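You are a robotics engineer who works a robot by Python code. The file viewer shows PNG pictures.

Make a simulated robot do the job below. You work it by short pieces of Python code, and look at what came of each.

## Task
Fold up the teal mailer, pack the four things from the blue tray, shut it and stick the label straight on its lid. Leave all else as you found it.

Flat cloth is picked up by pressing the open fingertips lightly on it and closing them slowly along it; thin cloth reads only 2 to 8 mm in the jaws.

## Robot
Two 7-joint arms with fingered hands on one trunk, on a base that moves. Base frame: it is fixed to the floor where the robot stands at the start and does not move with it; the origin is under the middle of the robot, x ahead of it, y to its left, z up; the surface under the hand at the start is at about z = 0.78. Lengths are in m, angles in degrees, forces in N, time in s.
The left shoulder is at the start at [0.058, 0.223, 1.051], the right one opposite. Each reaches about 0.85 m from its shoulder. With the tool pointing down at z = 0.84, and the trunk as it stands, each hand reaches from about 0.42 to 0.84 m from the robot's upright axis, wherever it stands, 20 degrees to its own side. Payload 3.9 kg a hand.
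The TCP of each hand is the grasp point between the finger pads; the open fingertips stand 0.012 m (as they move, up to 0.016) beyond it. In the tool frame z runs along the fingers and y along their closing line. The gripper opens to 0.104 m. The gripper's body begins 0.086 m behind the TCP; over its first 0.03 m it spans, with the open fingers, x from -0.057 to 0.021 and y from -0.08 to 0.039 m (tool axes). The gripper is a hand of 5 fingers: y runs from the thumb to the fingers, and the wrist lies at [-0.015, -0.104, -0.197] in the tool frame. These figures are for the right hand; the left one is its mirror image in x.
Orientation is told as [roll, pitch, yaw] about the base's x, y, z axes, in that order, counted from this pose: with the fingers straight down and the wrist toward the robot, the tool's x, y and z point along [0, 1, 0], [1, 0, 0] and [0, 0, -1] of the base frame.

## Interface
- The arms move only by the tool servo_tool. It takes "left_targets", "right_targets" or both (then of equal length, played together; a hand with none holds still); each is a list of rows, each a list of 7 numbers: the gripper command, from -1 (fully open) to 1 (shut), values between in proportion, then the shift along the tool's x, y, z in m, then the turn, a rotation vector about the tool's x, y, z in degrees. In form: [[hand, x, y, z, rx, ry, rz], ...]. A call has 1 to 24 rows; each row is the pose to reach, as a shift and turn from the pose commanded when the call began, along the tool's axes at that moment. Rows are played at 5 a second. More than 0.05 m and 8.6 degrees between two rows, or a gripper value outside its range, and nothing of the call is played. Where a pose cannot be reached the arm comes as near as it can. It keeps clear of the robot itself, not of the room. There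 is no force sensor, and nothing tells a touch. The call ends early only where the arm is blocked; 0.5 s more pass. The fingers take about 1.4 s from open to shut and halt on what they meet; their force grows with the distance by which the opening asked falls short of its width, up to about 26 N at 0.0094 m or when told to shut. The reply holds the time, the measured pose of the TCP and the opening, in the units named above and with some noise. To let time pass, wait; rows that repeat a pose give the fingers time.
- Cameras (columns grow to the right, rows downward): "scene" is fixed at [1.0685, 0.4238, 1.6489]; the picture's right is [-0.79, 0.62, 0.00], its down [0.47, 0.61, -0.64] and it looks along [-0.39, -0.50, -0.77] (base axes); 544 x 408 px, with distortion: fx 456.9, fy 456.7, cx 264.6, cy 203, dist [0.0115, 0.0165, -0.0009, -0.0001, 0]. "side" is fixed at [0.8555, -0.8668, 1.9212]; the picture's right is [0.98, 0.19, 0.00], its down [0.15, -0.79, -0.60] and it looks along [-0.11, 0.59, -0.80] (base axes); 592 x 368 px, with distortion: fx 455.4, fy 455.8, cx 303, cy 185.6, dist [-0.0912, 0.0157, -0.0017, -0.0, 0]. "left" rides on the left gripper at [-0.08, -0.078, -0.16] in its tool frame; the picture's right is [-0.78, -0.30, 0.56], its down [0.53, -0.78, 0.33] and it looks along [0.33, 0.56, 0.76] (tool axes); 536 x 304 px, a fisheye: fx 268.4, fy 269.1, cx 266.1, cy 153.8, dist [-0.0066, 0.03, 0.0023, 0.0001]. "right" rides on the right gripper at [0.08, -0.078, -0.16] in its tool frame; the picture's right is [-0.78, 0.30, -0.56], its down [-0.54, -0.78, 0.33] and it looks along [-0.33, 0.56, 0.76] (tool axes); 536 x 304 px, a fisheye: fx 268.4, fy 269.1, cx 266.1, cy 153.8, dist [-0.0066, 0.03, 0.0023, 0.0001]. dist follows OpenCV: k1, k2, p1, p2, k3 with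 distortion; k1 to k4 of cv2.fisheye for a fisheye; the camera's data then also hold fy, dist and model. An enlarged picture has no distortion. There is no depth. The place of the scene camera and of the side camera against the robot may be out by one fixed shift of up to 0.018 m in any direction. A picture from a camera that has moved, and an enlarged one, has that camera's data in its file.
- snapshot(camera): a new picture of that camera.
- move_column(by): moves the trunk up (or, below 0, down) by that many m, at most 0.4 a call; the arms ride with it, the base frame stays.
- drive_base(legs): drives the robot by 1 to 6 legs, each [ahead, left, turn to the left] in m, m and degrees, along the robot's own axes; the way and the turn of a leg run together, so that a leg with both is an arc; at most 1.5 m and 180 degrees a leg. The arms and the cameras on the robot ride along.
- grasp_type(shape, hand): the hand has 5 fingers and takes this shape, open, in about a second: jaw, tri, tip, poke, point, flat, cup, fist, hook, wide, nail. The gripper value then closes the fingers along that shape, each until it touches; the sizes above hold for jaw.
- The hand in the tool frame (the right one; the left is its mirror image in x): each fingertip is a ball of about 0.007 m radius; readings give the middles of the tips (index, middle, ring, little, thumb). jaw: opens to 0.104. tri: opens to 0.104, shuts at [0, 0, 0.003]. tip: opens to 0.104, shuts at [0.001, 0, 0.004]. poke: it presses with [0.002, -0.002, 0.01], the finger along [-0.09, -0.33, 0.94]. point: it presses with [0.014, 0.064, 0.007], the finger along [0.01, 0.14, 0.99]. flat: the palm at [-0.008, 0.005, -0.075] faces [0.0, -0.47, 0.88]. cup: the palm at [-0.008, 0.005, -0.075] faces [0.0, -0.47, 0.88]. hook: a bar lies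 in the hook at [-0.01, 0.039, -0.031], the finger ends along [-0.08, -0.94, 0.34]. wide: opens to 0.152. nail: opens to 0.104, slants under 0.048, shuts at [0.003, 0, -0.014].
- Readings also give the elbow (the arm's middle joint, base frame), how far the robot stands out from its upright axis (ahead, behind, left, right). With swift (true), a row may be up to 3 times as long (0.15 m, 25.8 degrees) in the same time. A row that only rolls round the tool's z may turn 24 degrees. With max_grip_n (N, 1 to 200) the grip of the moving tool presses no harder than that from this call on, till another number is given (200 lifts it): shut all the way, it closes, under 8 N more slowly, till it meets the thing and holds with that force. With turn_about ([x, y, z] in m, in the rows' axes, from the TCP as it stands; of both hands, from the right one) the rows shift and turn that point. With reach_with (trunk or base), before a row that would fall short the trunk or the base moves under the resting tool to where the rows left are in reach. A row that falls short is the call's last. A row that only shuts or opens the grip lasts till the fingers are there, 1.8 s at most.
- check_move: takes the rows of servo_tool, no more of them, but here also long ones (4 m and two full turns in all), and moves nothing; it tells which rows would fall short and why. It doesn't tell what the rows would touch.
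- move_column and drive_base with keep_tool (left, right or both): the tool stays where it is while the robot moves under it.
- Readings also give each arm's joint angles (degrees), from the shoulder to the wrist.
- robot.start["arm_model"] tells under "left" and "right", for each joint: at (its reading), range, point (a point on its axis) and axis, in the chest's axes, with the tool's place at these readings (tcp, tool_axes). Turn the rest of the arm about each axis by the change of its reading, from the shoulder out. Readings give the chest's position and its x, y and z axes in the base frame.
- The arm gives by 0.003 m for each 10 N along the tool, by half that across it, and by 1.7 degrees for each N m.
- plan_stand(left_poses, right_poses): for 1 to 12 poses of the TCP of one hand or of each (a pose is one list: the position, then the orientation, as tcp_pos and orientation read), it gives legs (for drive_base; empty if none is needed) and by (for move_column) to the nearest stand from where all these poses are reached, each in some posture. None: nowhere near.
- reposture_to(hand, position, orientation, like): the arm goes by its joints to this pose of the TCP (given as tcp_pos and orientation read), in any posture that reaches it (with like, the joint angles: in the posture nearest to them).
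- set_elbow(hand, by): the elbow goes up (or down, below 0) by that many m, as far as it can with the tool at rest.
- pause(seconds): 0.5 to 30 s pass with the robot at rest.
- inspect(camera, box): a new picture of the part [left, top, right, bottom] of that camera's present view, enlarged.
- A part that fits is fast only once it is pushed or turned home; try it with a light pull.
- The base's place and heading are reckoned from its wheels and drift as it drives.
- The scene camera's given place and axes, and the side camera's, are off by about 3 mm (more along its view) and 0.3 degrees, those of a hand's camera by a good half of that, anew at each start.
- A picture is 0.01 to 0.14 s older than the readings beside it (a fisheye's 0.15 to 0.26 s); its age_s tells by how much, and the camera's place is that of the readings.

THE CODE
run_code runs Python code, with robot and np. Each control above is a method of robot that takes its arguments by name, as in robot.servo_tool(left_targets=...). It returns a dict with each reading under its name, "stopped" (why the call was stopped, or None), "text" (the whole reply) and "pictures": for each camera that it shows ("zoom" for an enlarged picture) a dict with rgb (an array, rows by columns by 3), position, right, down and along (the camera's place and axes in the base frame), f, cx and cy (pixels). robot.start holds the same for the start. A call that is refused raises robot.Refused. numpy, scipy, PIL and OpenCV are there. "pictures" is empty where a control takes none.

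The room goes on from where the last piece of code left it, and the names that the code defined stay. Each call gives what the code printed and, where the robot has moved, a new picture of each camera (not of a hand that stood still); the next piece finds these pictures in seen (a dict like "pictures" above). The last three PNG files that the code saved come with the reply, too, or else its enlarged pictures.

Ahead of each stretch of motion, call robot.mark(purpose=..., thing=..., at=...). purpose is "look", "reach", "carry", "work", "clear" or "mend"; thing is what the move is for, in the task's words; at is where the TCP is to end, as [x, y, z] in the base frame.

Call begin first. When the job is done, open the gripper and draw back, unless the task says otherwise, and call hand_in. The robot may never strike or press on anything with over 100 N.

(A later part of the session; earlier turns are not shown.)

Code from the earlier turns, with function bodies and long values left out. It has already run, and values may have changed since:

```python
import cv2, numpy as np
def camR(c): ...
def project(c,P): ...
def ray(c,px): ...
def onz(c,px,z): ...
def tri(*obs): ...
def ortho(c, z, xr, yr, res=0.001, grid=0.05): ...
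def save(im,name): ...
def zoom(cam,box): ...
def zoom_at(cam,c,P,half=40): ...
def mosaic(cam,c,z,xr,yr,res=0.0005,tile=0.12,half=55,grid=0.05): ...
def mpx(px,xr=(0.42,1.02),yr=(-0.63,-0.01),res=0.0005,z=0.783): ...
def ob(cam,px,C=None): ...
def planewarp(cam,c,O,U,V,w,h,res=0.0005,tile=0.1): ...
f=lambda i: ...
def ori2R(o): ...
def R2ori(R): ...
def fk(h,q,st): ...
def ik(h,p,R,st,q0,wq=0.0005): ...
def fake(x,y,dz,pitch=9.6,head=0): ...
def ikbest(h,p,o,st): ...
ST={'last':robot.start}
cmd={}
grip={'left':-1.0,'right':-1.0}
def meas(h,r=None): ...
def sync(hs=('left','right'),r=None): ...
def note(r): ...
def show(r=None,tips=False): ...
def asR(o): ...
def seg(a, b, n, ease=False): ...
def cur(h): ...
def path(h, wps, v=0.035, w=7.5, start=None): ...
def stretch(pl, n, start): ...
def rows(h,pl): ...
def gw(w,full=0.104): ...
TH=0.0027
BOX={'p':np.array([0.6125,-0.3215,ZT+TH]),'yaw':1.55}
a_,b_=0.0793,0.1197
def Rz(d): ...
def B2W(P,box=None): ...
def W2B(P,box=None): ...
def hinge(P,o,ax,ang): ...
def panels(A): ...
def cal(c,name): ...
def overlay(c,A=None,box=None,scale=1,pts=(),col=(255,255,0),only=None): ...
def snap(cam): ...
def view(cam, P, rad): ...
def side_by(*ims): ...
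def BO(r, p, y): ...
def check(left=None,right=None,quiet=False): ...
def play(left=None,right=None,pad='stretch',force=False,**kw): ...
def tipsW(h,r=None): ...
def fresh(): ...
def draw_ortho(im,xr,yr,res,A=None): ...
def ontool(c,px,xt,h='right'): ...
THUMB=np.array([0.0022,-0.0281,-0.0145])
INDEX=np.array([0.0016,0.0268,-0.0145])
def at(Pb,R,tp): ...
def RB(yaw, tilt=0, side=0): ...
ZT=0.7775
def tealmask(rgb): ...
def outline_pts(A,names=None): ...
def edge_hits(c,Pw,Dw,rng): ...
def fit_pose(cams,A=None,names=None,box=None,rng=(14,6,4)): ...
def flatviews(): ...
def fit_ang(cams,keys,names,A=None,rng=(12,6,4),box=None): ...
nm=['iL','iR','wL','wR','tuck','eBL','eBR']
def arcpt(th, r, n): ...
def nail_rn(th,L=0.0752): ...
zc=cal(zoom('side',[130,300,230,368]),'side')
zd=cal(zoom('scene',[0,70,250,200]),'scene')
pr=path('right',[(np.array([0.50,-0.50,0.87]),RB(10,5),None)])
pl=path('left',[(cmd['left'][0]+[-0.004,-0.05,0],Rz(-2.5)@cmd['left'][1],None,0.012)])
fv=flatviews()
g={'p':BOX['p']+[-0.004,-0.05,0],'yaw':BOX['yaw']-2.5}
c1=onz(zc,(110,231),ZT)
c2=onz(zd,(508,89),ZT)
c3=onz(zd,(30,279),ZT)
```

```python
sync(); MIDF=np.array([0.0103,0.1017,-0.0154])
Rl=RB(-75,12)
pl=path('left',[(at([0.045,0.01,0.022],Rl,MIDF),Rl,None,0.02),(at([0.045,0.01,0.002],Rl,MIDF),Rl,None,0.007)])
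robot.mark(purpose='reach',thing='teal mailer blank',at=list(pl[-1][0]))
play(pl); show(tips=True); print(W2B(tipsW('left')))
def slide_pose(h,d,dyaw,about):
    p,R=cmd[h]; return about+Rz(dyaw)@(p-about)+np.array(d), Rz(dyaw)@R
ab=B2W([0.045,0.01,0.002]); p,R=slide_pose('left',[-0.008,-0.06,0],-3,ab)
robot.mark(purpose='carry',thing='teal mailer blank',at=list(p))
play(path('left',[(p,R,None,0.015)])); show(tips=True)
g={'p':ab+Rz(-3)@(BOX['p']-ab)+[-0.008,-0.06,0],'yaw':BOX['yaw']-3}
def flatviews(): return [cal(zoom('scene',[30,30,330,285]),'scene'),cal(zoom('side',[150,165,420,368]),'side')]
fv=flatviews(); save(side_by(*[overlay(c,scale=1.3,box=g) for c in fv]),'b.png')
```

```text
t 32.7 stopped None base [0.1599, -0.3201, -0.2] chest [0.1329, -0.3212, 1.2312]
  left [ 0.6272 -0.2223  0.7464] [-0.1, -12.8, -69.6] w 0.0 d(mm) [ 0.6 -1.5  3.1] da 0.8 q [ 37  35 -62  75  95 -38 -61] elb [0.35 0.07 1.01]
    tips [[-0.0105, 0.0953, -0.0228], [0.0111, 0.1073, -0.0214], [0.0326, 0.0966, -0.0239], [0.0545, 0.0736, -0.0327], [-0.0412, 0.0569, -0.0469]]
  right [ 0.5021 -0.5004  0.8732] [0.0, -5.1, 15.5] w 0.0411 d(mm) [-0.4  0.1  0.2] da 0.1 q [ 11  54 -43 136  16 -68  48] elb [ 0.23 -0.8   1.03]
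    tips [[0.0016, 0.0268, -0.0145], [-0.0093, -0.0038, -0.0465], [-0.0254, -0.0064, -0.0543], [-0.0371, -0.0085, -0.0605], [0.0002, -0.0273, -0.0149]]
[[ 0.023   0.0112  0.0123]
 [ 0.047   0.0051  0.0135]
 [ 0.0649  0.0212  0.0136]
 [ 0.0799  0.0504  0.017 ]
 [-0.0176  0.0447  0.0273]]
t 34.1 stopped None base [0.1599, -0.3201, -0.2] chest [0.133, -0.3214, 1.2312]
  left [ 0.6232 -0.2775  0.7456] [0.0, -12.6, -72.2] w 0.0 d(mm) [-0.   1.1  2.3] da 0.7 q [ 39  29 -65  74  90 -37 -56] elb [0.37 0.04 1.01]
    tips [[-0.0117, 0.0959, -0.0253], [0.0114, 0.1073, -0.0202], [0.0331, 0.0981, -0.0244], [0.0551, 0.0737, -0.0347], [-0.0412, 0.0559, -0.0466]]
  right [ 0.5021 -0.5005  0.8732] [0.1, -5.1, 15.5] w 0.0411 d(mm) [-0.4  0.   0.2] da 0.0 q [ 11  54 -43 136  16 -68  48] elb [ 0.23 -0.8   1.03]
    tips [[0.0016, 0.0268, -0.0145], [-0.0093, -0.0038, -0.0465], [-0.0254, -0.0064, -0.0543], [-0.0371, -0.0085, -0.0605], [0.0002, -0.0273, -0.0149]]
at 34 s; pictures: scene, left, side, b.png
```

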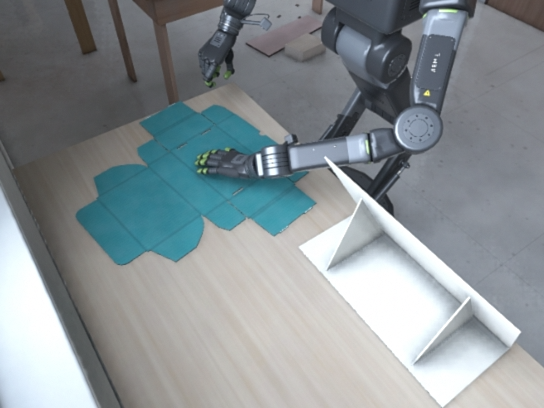

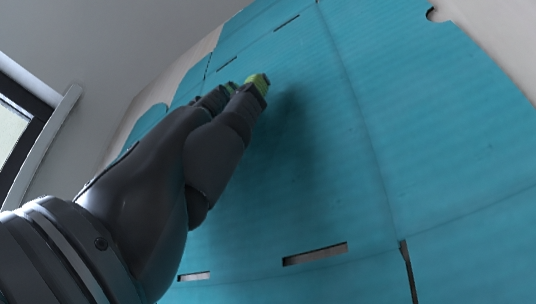

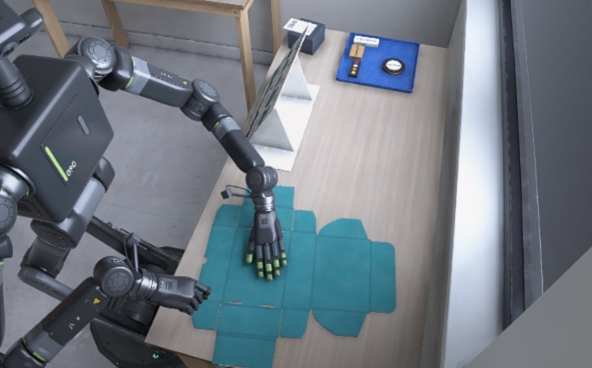

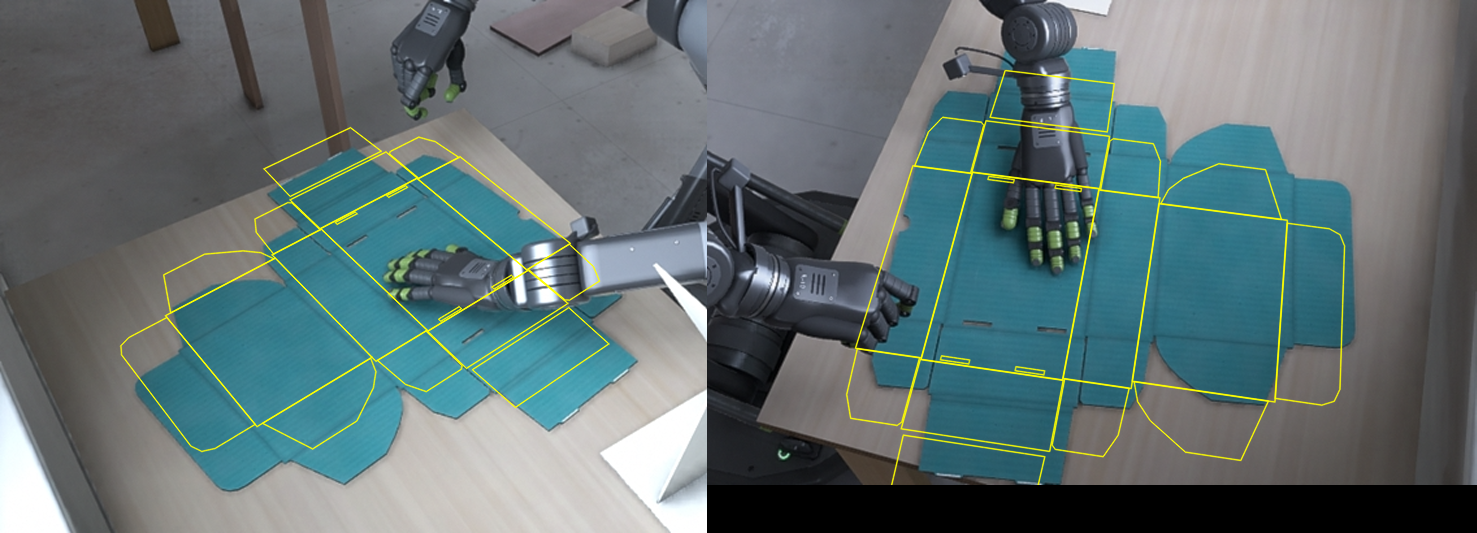

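```python
def refit(guess=None,names=nm,rng=(20,10,5,4),A=None):
    global fv
    fv=flatviews(); b,n,e=fit_pose(fv,names=names,box=guess or BOX,rng=rng,A=A); print('fit',b,n,round(e,2)); BOX.update(b); return b
refit({'p':BOX['p']+[-0.002,-0.012,0],'yaw':BOX['yaw']-1.5},names=['iL','wL','wR','tuck','eBL','eBR','eFL','eFR'])
save(side_by(*[overlay(c,scale=1.2) for c in fv]),'b.png')
print('table edge in box',W2B([[0.394,-0.598,ZT],[1.069,-0.6405,ZT]]))
Rl=RB(-25,5)
p0=cmd['left'][0]+[0,0,0.025]
pl=path('left',[(p0,None,None,0.013),(at([0.105,0.215,0.03],Rl,MIDF),Rl,None),(at([0.105,0.213,0.007],Rl,MIDF),Rl,None,0.008)])
q=np.array(ST['last']['left_joint angles'],float)
for p,R,g in pl[1::3]+[pl[-1]]:
    q,e,a,pts=ik('left',p,R,ST['last'],q); print(pts[3].round(2),pts[5].round(2),round(e,4))
```

```text
fit {'p': array([ 0.6244, -0.3334,  0.7802]), 'yaw': np.float64(5.758992513218324)} 294 0.5
table edge in box [[-0.2558 -0.2401 -0.    ]
 [ 0.4115 -0.3501 -0.    ]]
[0.37 0.05 1.02] [ 0.59 -0.14  0.94] 0.0
[0.32 0.1  1.01] [ 0.55 -0.09  0.95] 0.0
[0.27 0.12 1.  ] [ 0.52 -0.05  0.96] 0.0
[0.24 0.12 1.  ] [ 0.5  -0.03  0.96] 0.0
[0.24 0.12 0.99] [ 0.5  -0.03  0.95] 0.0
at 34 s; pictures: b.png
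```

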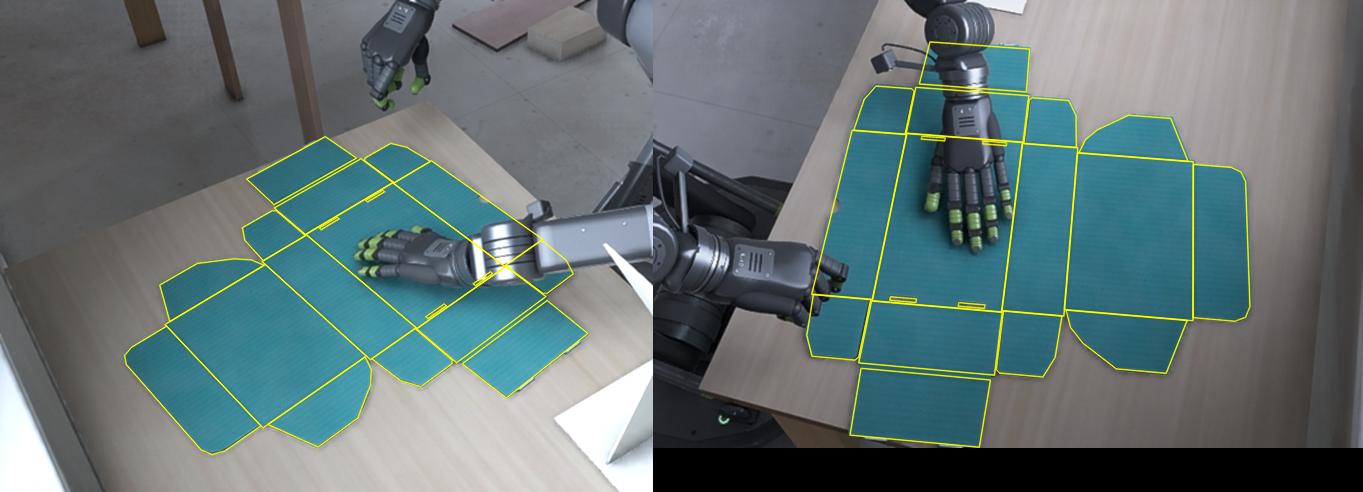

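```python
FLAT_L=np.array([[-0.0112,0.0942,-0.0216],[0.0103,0.1017,-0.0154],[0.0322,0.0942,-0.0204],[0.0534,0.0709,-0.0299],[-0.0478,0.0518,-0.0453]])
Rl=RB(-10,3,-7); print(W2B(FLAT_L@Rl.T+at([0.11,0.21,0.007],Rl,MIDF)))
p0=cmd['left'][0]+[0,0,0.022]
pl=path('left',[(p0,None,None,0.013),(at([0.11,0.212,0.028],Rl,MIDF),Rl,None),(at([0.11,0.210,0.007],Rl,MIDF),Rl,None,0.008)])
robot.mark(purpose='reach',thing='teal mailer blank',at=list(pl[-1][0]))
play(pl); show(tips=True); print(W2B(tipsW('left')))
p=cmd['left'][0]+[-0.003,-0.075,0]
robot.mark(purpose='carry',thing='teal mailer blank',at=list(p))
play(path('left',[(p,None,None,0.012)])); show(tips=True)
refit({'p':BOX['p']+[-0.003,-0.062,0],'yaw':BOX['yaw']-3},names=['iL','wL','wR','tuck','eBL','eBR','eFL','eFR'],rng=(30,20,10,5,4)); print(W2B(tipsW('left')))
save(side_by(*[overlay(c,scale=1.2) for c in fv]),'b.png')
```

```text
[[0.0986 0.1911 0.0154]
 [0.11   0.21   0.007 ]
 [0.1064 0.2333 0.0089]
 [0.087  0.2593 0.0145]
 [0.0496 0.1658 0.0411]]
t 37.5 stopped None base [0.1599, -0.3201, -0.2] chest [0.1326, -0.321, 1.2307]
  left [ 0.6108 -0.1178  0.7647] [-7.2, -3.1, -4.4] w 0.0 d(mm) [-0.6  0.3 -0.5] da 0.3 q [ 16  41 -41 102  20 -50  44] elb [0.26 0.11 0.99]
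    tips [[-0.0117, 0.0959, -0.0253], [0.0102, 0.1058, -0.02], [0.0331, 0.0981, -0.0244], [0.0547, 0.0766, -0.0358], [-0.0412, 0.0559, -0.0466]]
  right [ 0.5018 -0.501   0.8725] [0.0, -5.1, 15.5] w 0.0411 d(mm) [-0.7 -0.5 -0.5] da 0.1 q [ 11  54 -42 136  16 -68  48] elb [ 0.22 -0.8   1.03]
    tips [[0.0016, 0.0268, -0.0145], [-0.0093, -0.0038, -0.0465], [-0.0254, -0.0064, -0.0543], [-0.0371, -0.0085, -0.0605], [0.0002, -0.0273, -0.0149]]
[[0.0994 0.191  0.0189]
 [0.1133 0.2099 0.0115]
 [0.1098 0.2342 0.0125]
 [0.0922 0.2605 0.02  ]
 [0.0541 0.1721 0.0415]]
t 40.1 stopped None base [0.1599, -0.3201, -0.2] chest [0.1309, -0.3194, 1.2308]
  left [ 0.6082 -0.1912  0.7637] [-7.1, -3.2, -4.4] w 0.0 d(mm) [-0.2  1.9 -1.5] da 0.3 q [ 17  31 -44 102  10 -58  48] elb [0.27 0.06 0.96]
    tips [[-0.0117, 0.0959, -0.0253], [0.01, 0.1067, -0.0208], [0.0331, 0.0981, -0.0244], [0.0547, 0.0766, -0.0358], [-0.0412, 0.0559, -0.0466]]
  right [ 0.5018 -0.5014  0.8724] [0.1, -5.1, 15.5] w 0.0411 d(mm) [-0.7 -0.9 -0.6] da 0.0 q [ 11  54 -42 136  16 -68  48] elb [ 0.22 -0.8   1.03]
    tips [[0.0016, 0.0268, -0.0145], [-0.0093, -0.0038, -0.0465], [-0.0254, -0.0064, -0.0543], [-0.0371, -0.0085, -0.0605], [0.0002, -0.0273, -0.0149]]
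fit {'p': array([ 0.6244, -0.3335,  0.7802]), 'yaw': np.float64(5.755181828854893)} 291 0.5
[[0.0894 0.1182 0.0181]
 [0.1041 0.1369 0.0115]
 [0.0997 0.1614 0.0118]
 [0.0822 0.1878 0.0192]
 [0.044  0.0993 0.0406]]
at 40 s; pictures: scene, left, side, b.png
```

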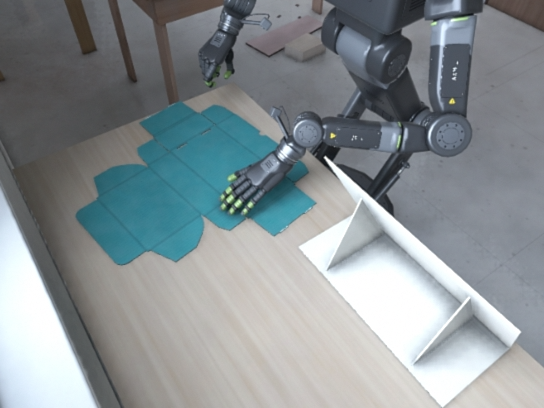

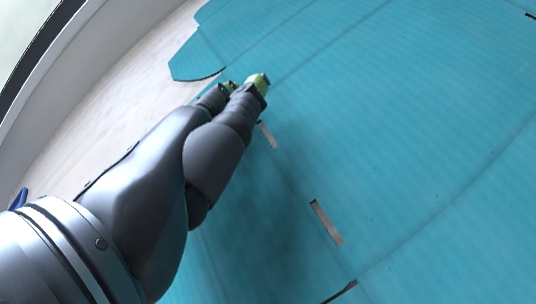

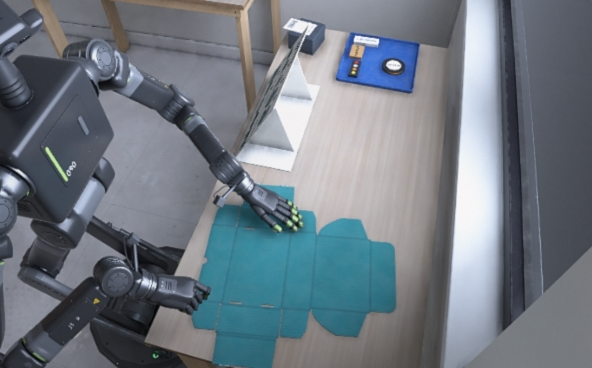

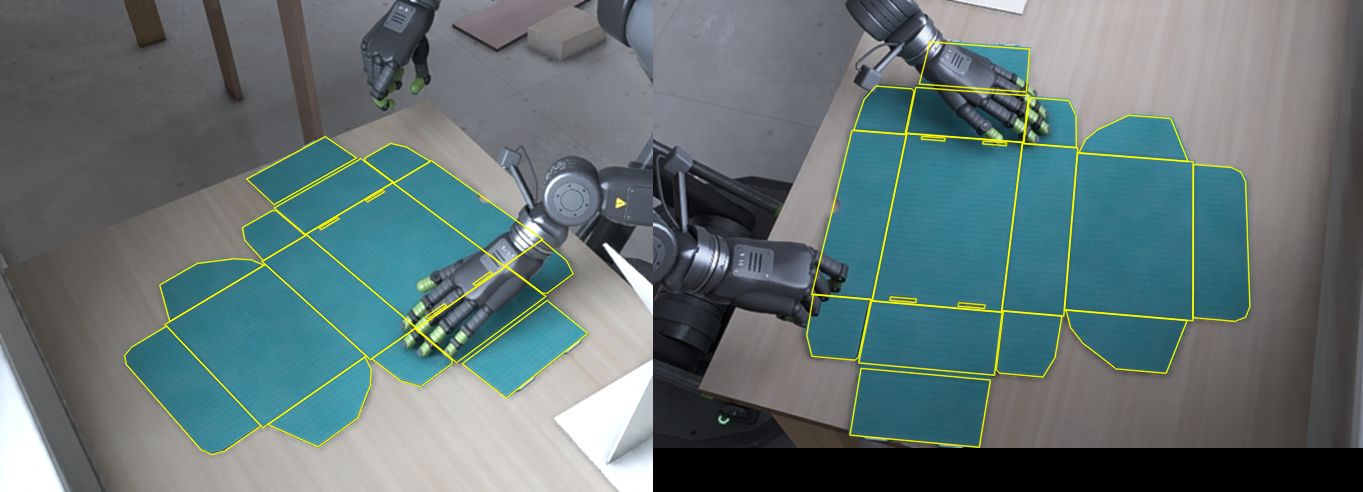

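```python
sync(['left']); MIDF=np.array(ST['last']['left_fingertips'][1])
Rl=RB(-10,-6,-7)
pl=path('left',[(at([0.108,0.16,0.022],Rl,MIDF),Rl,None),(at([0.11,0.212,0.02],Rl,MIDF),Rl,None),(at([0.11,0.210,0.002],Rl,MIDF),Rl,None,0.007)])
robot.mark(purpose='mend',thing='teal mailer blank',at=list(pl[-1][0]))
play(pl); show(tips=True); print(W2B(tipsW('left')))
p=cmd['left'][0]+[-0.002,-0.035,0]
robot.mark(purpose='carry',thing='teal mailer blank',at=list(p))
play(path('left',[(p,None,None,0.01)])); show(tips=True)
refit({'p':BOX['p']+[-0.001,-0.018,0],'yaw':BOX['yaw']-1},names=['iL','wL','wR','tuck','eBL','eBR','eFL','eFR'],rng=(30,20,10,5,4)); print(W2B(tipsW('left')))
save(side_by(*[overlay(c,scale=1.2) for c in fv]),'b.png')
```

```text
t 42.1 stopped None base [0.1599, -0.3201, -0.1] chest [0.1308, -0.3194, 1.2308]
  left [ 0.6053 -0.1176  0.775 ] [-6.9, 5.1, -4.0] w 0.0 d(mm) [1.2 0.3 3.7] da 0.9 q [ 20  40 -41 101  28 -61  41] elb [0.27 0.1  0.99]
    tips [[-0.0117, 0.0959, -0.0253], [0.0109, 0.1075, -0.0222], [0.0331, 0.0981, -0.0244], [0.0547, 0.0766, -0.0358], [-0.0412, 0.0559, -0.0466]]
  right [ 0.5013 -0.501   0.8727] [0.1, -5.2, 15.5] w 0.0411 d(mm) [-1.2 -0.5 -0.3] da 0.1 q [ 11  54 -42 136  16 -68  48] elb [ 0.22 -0.8   1.03]
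    tips [[0.0016, 0.0268, -0.0145], [-0.0093, -0.0038, -0.0465], [-0.0254, -0.0064, -0.0543], [-0.0371, -0.0085, -0.0605], [0.0002, -0.0273, -0.0149]]
[[0.0976 0.1917 0.0154]
 [0.1122 0.2116 0.0086]
 [0.1067 0.2351 0.0089]
 [0.0903 0.2611 0.0195]
 [0.056  0.1717 0.0435]]
t 43.4 stopped None base [0.1599, -0.32, -0.2] chest [0.1311, -0.3194, 1.2308]
  left [ 0.6055 -0.1507  0.7745] [-6.7, 4.9, -3.6] w 0.0 d(mm) [3.4 2.2 3.2] da 1.3 q [ 21  36 -43 101  24 -64  44] elb [0.28 0.08 0.98]
    tips [[-0.0117, 0.0959, -0.0253], [0.0115, 0.1077, -0.021], [0.0331, 0.0981, -0.0244], [0.0547, 0.0766, -0.0358], [-0.0412, 0.0559, -0.0466]]
  right [ 0.5015 -0.501   0.8727] [0.1, -5.2, 15.5] w 0.0411 d(mm) [-1.  -0.5 -0.3] da 0.1 q [ 11  54 -42 136  16 -68  48] elb [ 0.22 -0.8   1.03]
    tips [[0.0016, 0.0268, -0.0145], [-0.0093, -0.0038, -0.0465], [-0.0254, -0.0064, -0.0543], [-0.0371, -0.0085, -0.0605], [0.0002, -0.0273, -0.0149]]
fit {'p': array([ 0.622 , -0.3538,  0.7802]), 'yaw': np.float64(5.1675803607687945)} 271 0.49
[[0.0972 0.1803 0.0152]
 [0.1117 0.2009 0.0072]
 [0.1056 0.2239 0.0089]
 [0.0887 0.2496 0.0195]
 [0.0558 0.1595 0.0431]]
at 43 s; pictures: scene, left, side, b.png
```

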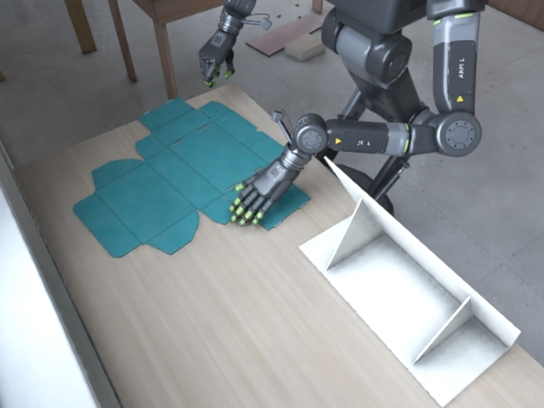

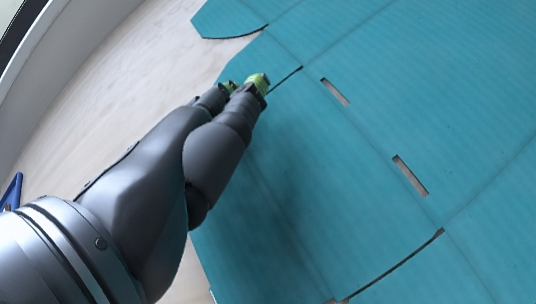

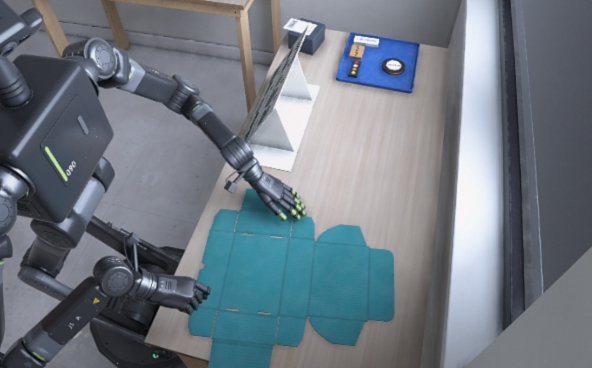

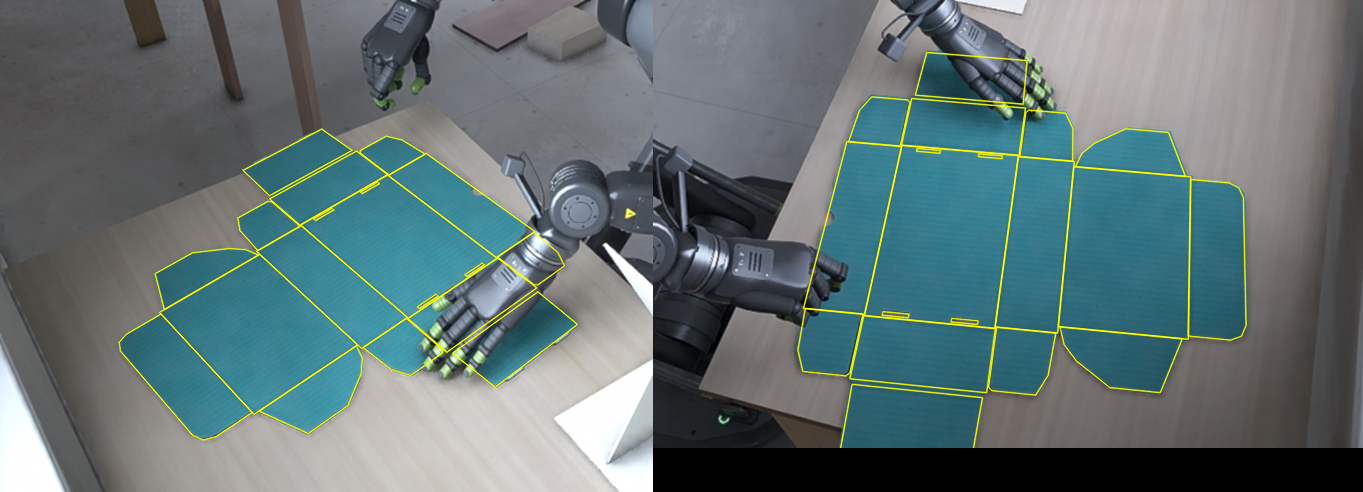

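```python
p=cmd['left'][0]+[0.0,-0.10,0]
robot.mark(purpose='carry',thing='teal mailer blank',at=list(p))
play(path('left',[(p,None,None,0.014)])); show(tips=True)
def flatviews(): return [cal(zoom('scene',[0,20,310,260]),'scene'),cal(zoom('side',[140,190,420,368]),'side')]
nm2=['iL','wL','wR','tuck','eBL','eBR','eFL','eFR']
refit({'p':BOX['p']+[0.004,-0.094,0],'yaw':BOX['yaw']-3},names=nm2,rng=(30,20,10,5,4)); print(W2B(tipsW('left')))
TE=np.array([[0.394,-0.598,ZT],[1.069,-0.6405,ZT]]); print('table edge in box',W2B(TE))
save(side_by(*[overlay(c,scale=1.2) for c in fv]),'b.png')
```

```text
t 45.6 stopped None base [0.1599, -0.3201, -0.2] chest [0.1318, -0.3214, 1.2315]
  left [ 0.6032 -0.2552  0.7757] [-6.7, 4.9, -3.6] w 0.0 d(mm) [ 1.1 -2.3  4.4] da 1.3 q [ 24  21 -48  98  13 -71  49] elb [0.31 0.01 0.95]
    tips [[-0.0117, 0.0959, -0.0253], [0.0118, 0.1057, -0.0191], [0.0317, 0.0973, -0.023], [0.0547, 0.0766, -0.0358], [-0.0412, 0.0559, -0.0466]]
  right [ 0.5016 -0.5015  0.8726] [0.2, -5.2, 15.5] w 0.0411 d(mm) [-0.9 -1.  -0.4] da 0.1 q [ 11  54 -42 136  16 -68  48] elb [ 0.22 -0.8   1.03]
    tips [[0.0016, 0.0268, -0.0145], [-0.0093, -0.0038, -0.0465], [-0.0254, -0.0064, -0.0543], [-0.0371, -0.0085, -0.0605], [0.0002, -0.0273, -0.0149]]
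fit {'p': array([ 0.6101, -0.4487,  0.7802]), 'yaw': np.float64(1.0316546596745557)} 245 0.49
[[0.0934 0.177  0.0164]
 [0.1042 0.1988 0.0067]
 [0.0976 0.2197 0.009 ]
 [0.0799 0.2455 0.0207]
 [0.0536 0.1534 0.0443]]
table edge in box [[-0.2188 -0.1454 -0.    ]
 [ 0.4554 -0.2001 -0.    ]]
at 46 s; pictures: scene, left, side, b.png
```

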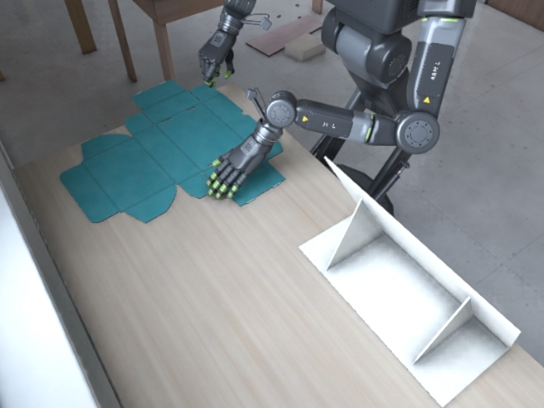

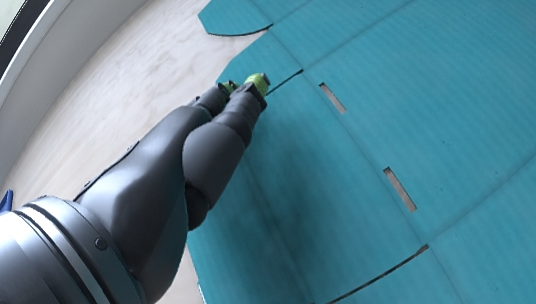

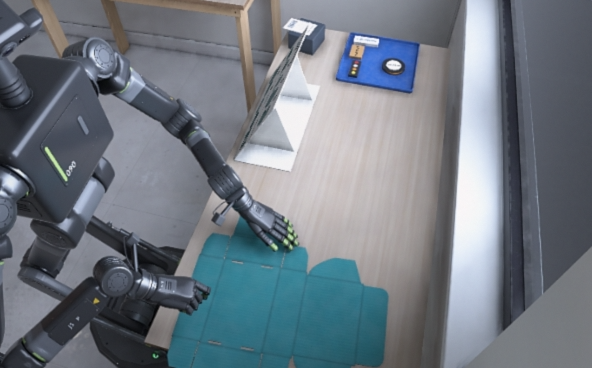

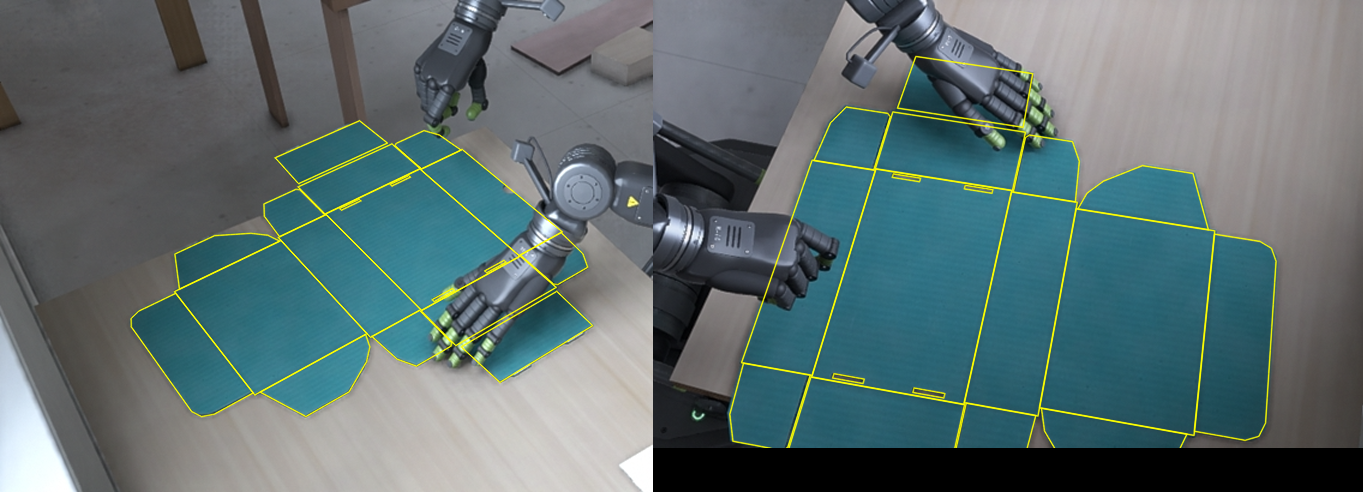

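```python
p=cmd['left'][0]+[0.0,-0.068,0]
robot.mark(purpose='carry',thing='teal mailer blank',at=list(p))
pr=path('right',[(np.array([0.43,-0.65,0.86]),RB(25,20),None)])
play(path('left',[(p,None,None,0.012)]),pr); show(tips=True)
refit({'p':BOX['p']+[-0.008,-0.064,0],'yaw':BOX['yaw']-2.8},names=nm2,rng=(30,20,10,5,4))
print('table edge in box',W2B(TE))
zr=zoom('right',[0,0,304,304])
save(side_by(*[overlay(c,scale=1.2) for c in fv]),'b.png'); save(overlay(zr,scale=1.5),'a.png')
```

```text
t 48.1 stopped None base [0.1599, -0.3201, -0.2] chest [0.1307, -0.3224, 1.2311]
  left [ 0.6057 -0.3198  0.776 ] [-6.8, 4.8, -3.7] w 0.0 d(mm) [3.6 1.1 4.7] da 1.3 q [ 27  12 -52  92   8 -73  53] elb [ 0.33 -0.04  0.95]
    tips [[-0.0117, 0.0959, -0.0253], [0.0106, 0.1059, -0.0198], [0.0313, 0.0969, -0.0245], [0.0547, 0.0766, -0.0358], [-0.0412, 0.0559, -0.0466]]
  right [ 0.4296 -0.6491  0.8596] [-0.3, -20.2, 26.1] w 0.0411 d(mm) [-0.4  0.9 -0.4] da 0.3 q [-23 100 -44 128 -76 -34 143] elb [ 0.2  -0.87  1.27]
    tips [[0.0016, 0.0268, -0.0145], [-0.0093, -0.0038, -0.0465], [-0.0254, -0.0064, -0.0543], [-0.0371, -0.0085, -0.0605], [0.0002, -0.0273, -0.0149]]
fit {'p': array([ 0.6005, -0.5081,  0.7802]), 'yaw': np.float64(-2.965407680697415)} 226 0.47
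table edge in box [[-0.2015 -0.1005 -0.    ]
 [ 0.4748 -0.108  -0.    ]]
at 48 s; pictures: scene, right, left, side, b.png, a.png
```

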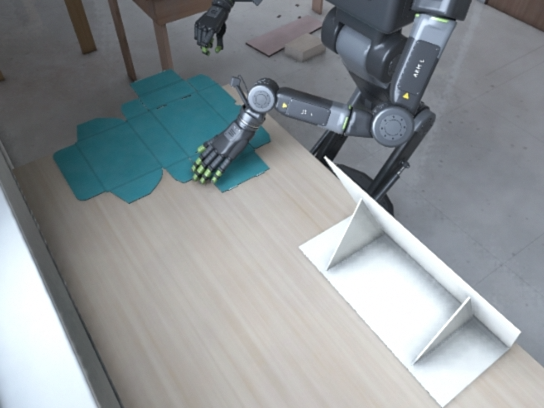

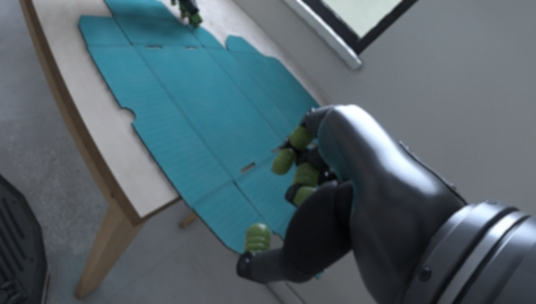

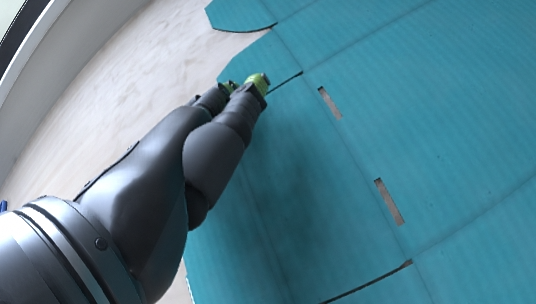

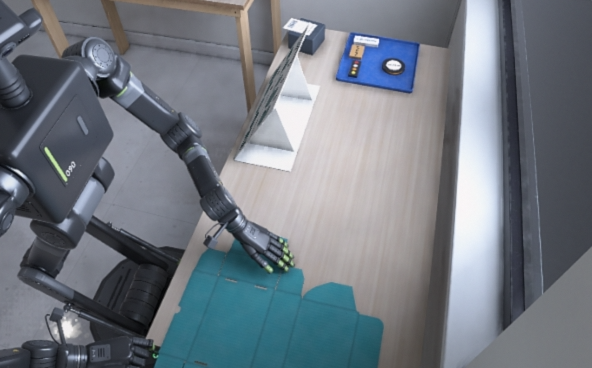

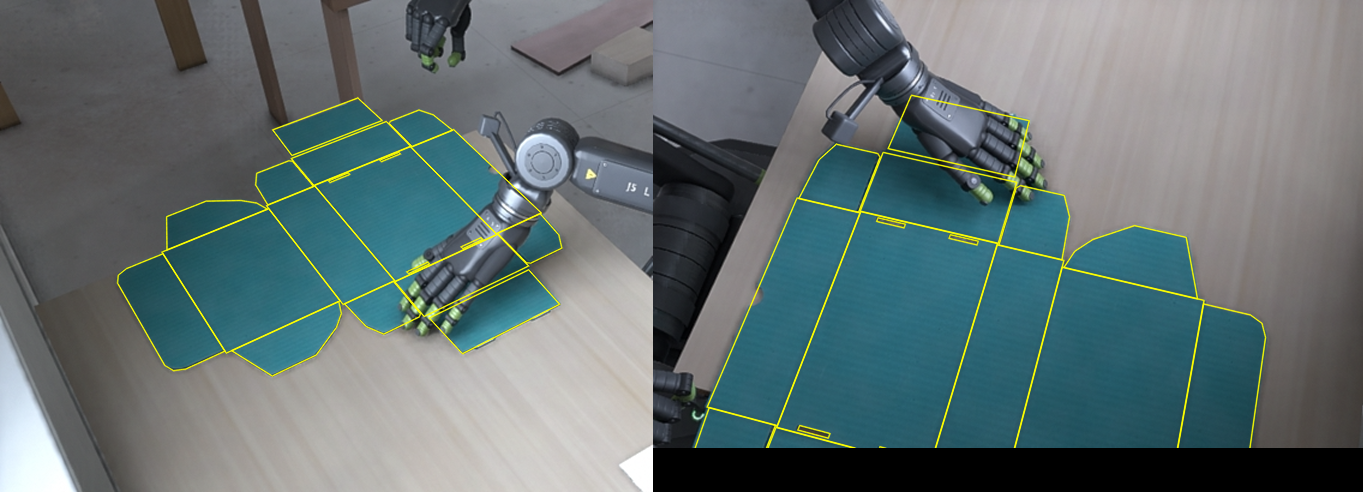

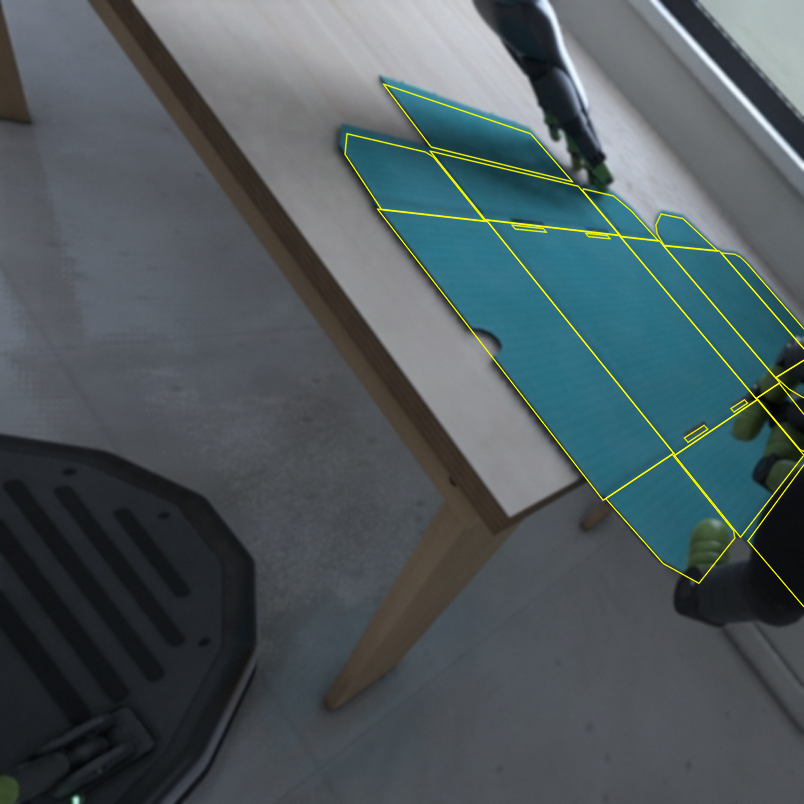

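```python
print('corner',W2B(onz(zr,(510/1.5,517/1.5),ZT)),W2B(onz(zr,(580/1.5,481/1.5),ZT)))
sync(['right']); MIDF=np.array([0.0106,0.1059,-0.0198])
Rl=RB(-85,-6,0)
pl=path('left',[(cmd['left'][0]+[0,0.004,0.025],None,None,0.013),(at([0.035,-0.035,0.03],Rl,MIDF),Rl,None),(at([0.035,-0.035,0.0045],Rl,MIDF),Rl,None,0.009)])
Rf=RB(25,28); Yt=-0.124
pr=path('right',[(at([-0.178,Yt-0.012,0.02],Rf,THUMB),Rf,None,0.02),(at([-0.174,Yt-0.006,-0.011],Rf,THUMB),Rf,None,0.012),(at([-0.139,Yt,-0.011],Rf,THUMB),Rf,None,0.012)])
print(W2B(pr[-1][0]+Rf@INDEX), check(pl,pr))
robot.mark(purpose='reach',thing='front wall of the teal mailer',at=list(pr[-1][0]))
play(pl,pr); show(tips=True); print(W2B(tipsW('left'))); print(W2B(tipsW('right'))[[0,4]])
```

```text
corner [-0.2023 -0.0993 -0.    ] [-0.1568 -0.1011 -0.    ]
[-0.0948 -0.1041  0.0148] True
t 52.0 stopped None base [0.1599, -0.32, -0.1] chest [0.1311, -0.3222, 1.2306]
  left [ 0.6236 -0.4402  0.7768] [0.0, 5.1, -88.0] w 0.0 d(mm) [ 4.4 -2.3  3.4] da 0.9 q [ 54  -2 -72  52  72 -56 -44] elb [ 0.44 -0.13  1.04]
    tips [[-0.0117, 0.0959, -0.0253], [0.0096, 0.1065, -0.0213], [0.0313, 0.0969, -0.0245], [0.0547, 0.0766, -0.0358], [-0.0412, 0.0559, -0.0466]]
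  right [ 0.4833 -0.6159  0.7673] [0.3, -27.7, 22.3] w 0.0409 d(mm) [-2.1 -1.   0.4] da 0.6 q [-14  68 -42 109 -84 -23 135] elb [ 0.15 -0.84  1.1 ]
    tips [[0.0016, 0.0268, -0.0145], [-0.0093, -0.0038, -0.0465], [-0.0254, -0.0064, -0.0543], [-0.0371, -0.0085, -0.0605], [0.0002, -0.0273, -0.0149]]
[[ 0.0164 -0.0294  0.016 ]
 [ 0.0385 -0.0377  0.011 ]
 [ 0.0593 -0.0266  0.0151]
 [ 0.081  -0.0054  0.0281]
 [-0.0163  0.0059  0.0407]]
[[-0.0967 -0.1051  0.0151]
 [-0.1396 -0.1269 -0.0097]]
at 52 s; pictures: scene, right, left, side
```

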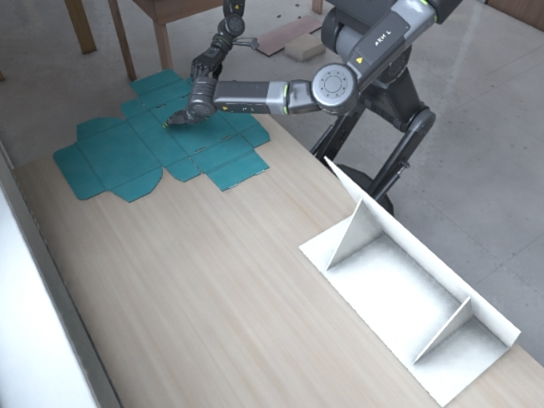

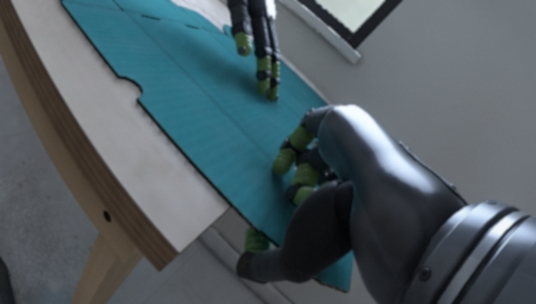

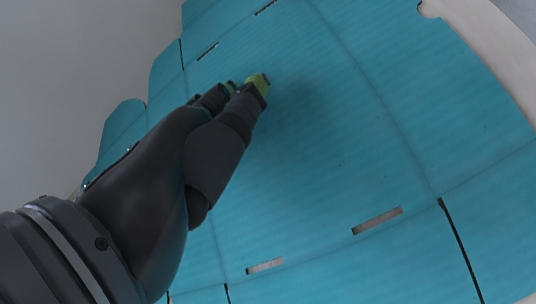

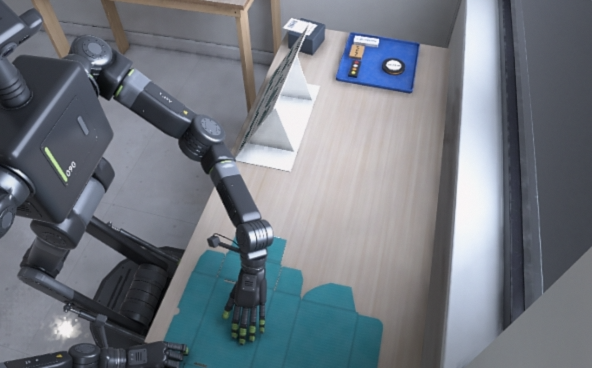

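```python
wp=[]
for th in [3,12,22,33,44,55,66,77,88,97,104]:
    u,z=arcpt(th,0.060,-0.008); R=RB(np.interp(th,[0,100],[25,10]),np.interp(th,[0,100],[28,5]))
    wp.append((at([-a_+u,np.interp(th,[15,70],[-0.124,-0.105]),z],R,THUMB),R,None))
robot.mark(purpose='work',thing='front wall of the teal mailer',at=list(wp[-1][0]))
play(None,path('right',wp)); show(tips=True); print(W2B(tipsW('right'))[[0,4]])
nm3=['iL','wL','wR','tuck','eBL','eBR','iR']
refit(names=nm3)
save(side_by(*[overlay(c,{'F':104},scale=1.2) for c in fv]),'b.png')
```

```text
t 54.8 stopped None base [0.16, -0.3201, -0.2] chest [0.1324, -0.3212, 1.2302]
  left [ 0.6252 -0.4433  0.7785] [-0.1, 3.9, -86.5] w 0.0 d(mm) [ 6.  -5.4  5.1] da 2.6 q [ 54  -1 -72  53  72 -56 -43] elb [ 0.44 -0.12  1.04]
    tips [[-0.0135, 0.0929, -0.0213], [0.0104, 0.1059, -0.0185], [0.0313, 0.0969, -0.0245], [0.0547, 0.0766, -0.0358], [-0.0412, 0.0559, -0.0466]]
  right [ 0.5466 -0.6088  0.8249] [0.2, -4.7, 7.5] w 0.0414 d(mm) [-2.7 -1.1 -4.1] da 0.6 q [ 23  69 -57 120  17 -46  62] elb [ 0.23 -0.85  1.11]
    tips [[0.0016, 0.0268, -0.0145], [-0.0093, -0.0038, -0.0465], [-0.0254, -0.0064, -0.0543], [-0.0371, -0.0085, -0.0605], [0.0031, -0.0276, -0.0149]]
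[[-0.0238 -0.0972  0.0641]
 [-0.0774 -0.1056  0.06  ]]
fit {'p': array([ 0.6195, -0.5086,  0.7802]), 'yaw': np.float64(-4.551758021929687)} 189 0.27
at 55 s; pictures: scene, right, left, side, b.png
```

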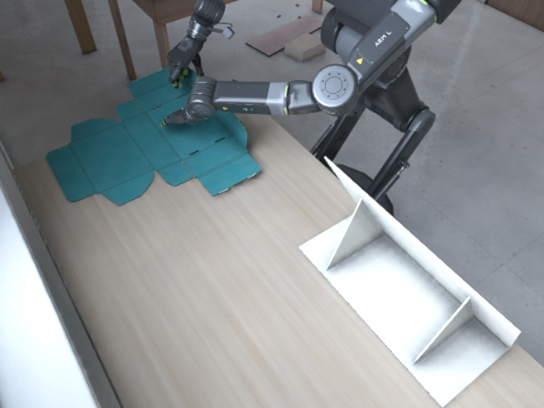

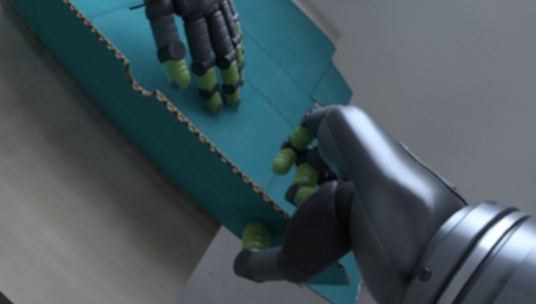

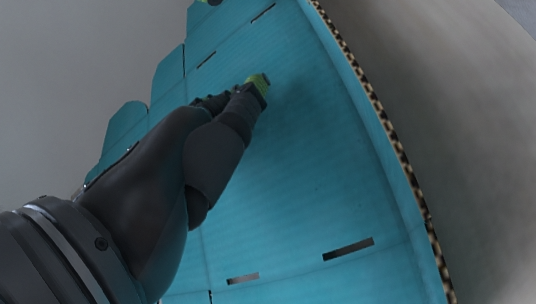

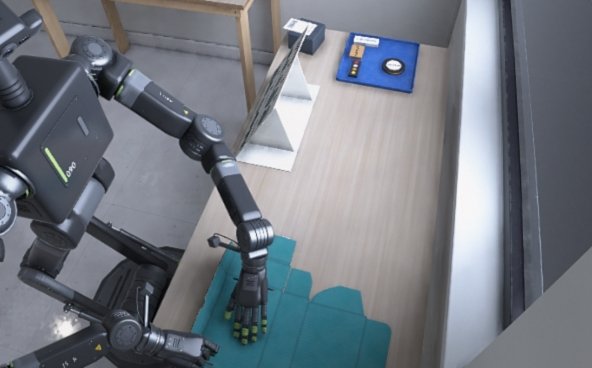

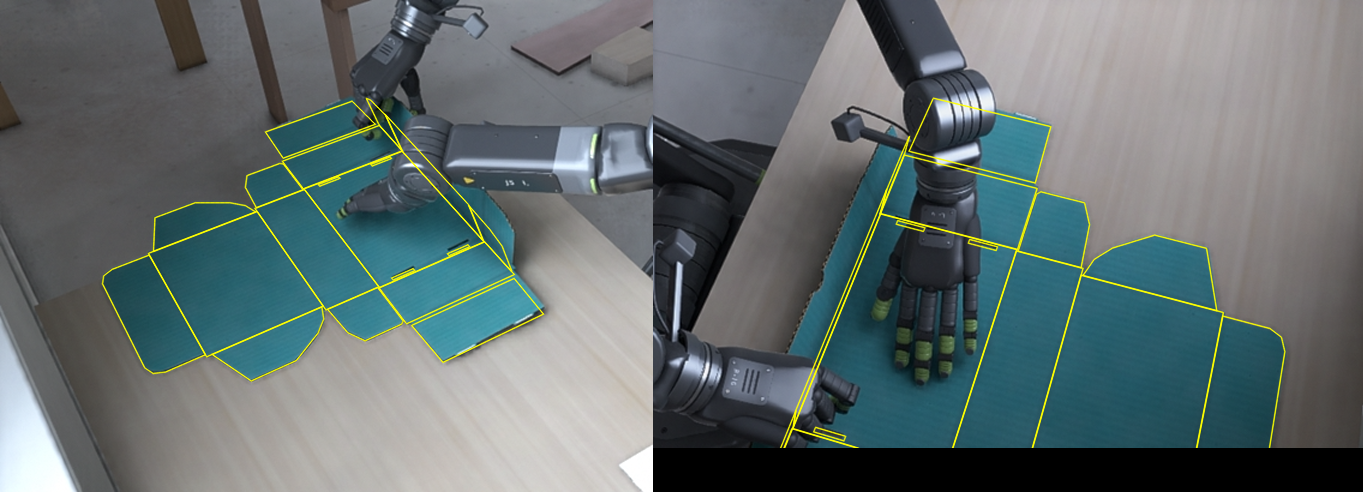

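```python
_panels0=panels
def panels(A):
    out=_panels0(A); t=A.get('tilt',0)
    if t:
        keep=('B','eBL','eBR','lid','tuck','wL','wR')
        for k in out:
            if k not in keep: out[k]=hinge(out[k],np.array([a_,0,TH]),[0,1,0],t)
    return out
refit(names=['wL','wR','tuck','eBL','eBR'])
for c in fv: print(fit_ang([c],['tilt'],['iL','iR'],A={'tilt':2}))
print(W2B(tipsW('left'))); print(W2B(tipsW('right'))[[0,4]])
zl=zoom('left',[200,0,504,304]); zr=zoom('right',[30,0,334,304])
A={'F':75,'tilt':3}
save(side_by(overlay(zl,A,scale=1.4),overlay(zr,A,scale=1.4)),'a.png'); save(side_by(overlay(view('scene',B2W([-0.03,0.17,0.02]),0.11),A,scale=1.4),overlay(view('side',B2W([-0.03,0.08,0.02]),0.13),A,scale=1.4)),'b.png')
```

```text
fit {'p': array([ 0.6196, -0.5083,  0.7802]), 'yaw': np.float64(-4.6426473564061785)} 159 0.26
({'tilt': np.float64(7.2)}, 29, np.float64(0.2508902767272274))
({'tilt': np.float64(8.4)}, 9, np.float64(0.49999999997236466))
[[ 0.0003 -0.0298  0.016 ]
 [ 0.0258 -0.0391  0.0122]
 [ 0.0453 -0.0276  0.0188]
 [ 0.0657 -0.005   0.0314]
 [-0.0321  0.0011  0.0438]]
[[-0.04   -0.0992  0.0641]
 [-0.0934 -0.1091  0.06  ]]
at 55 s; pictures: a.png, b.png
```

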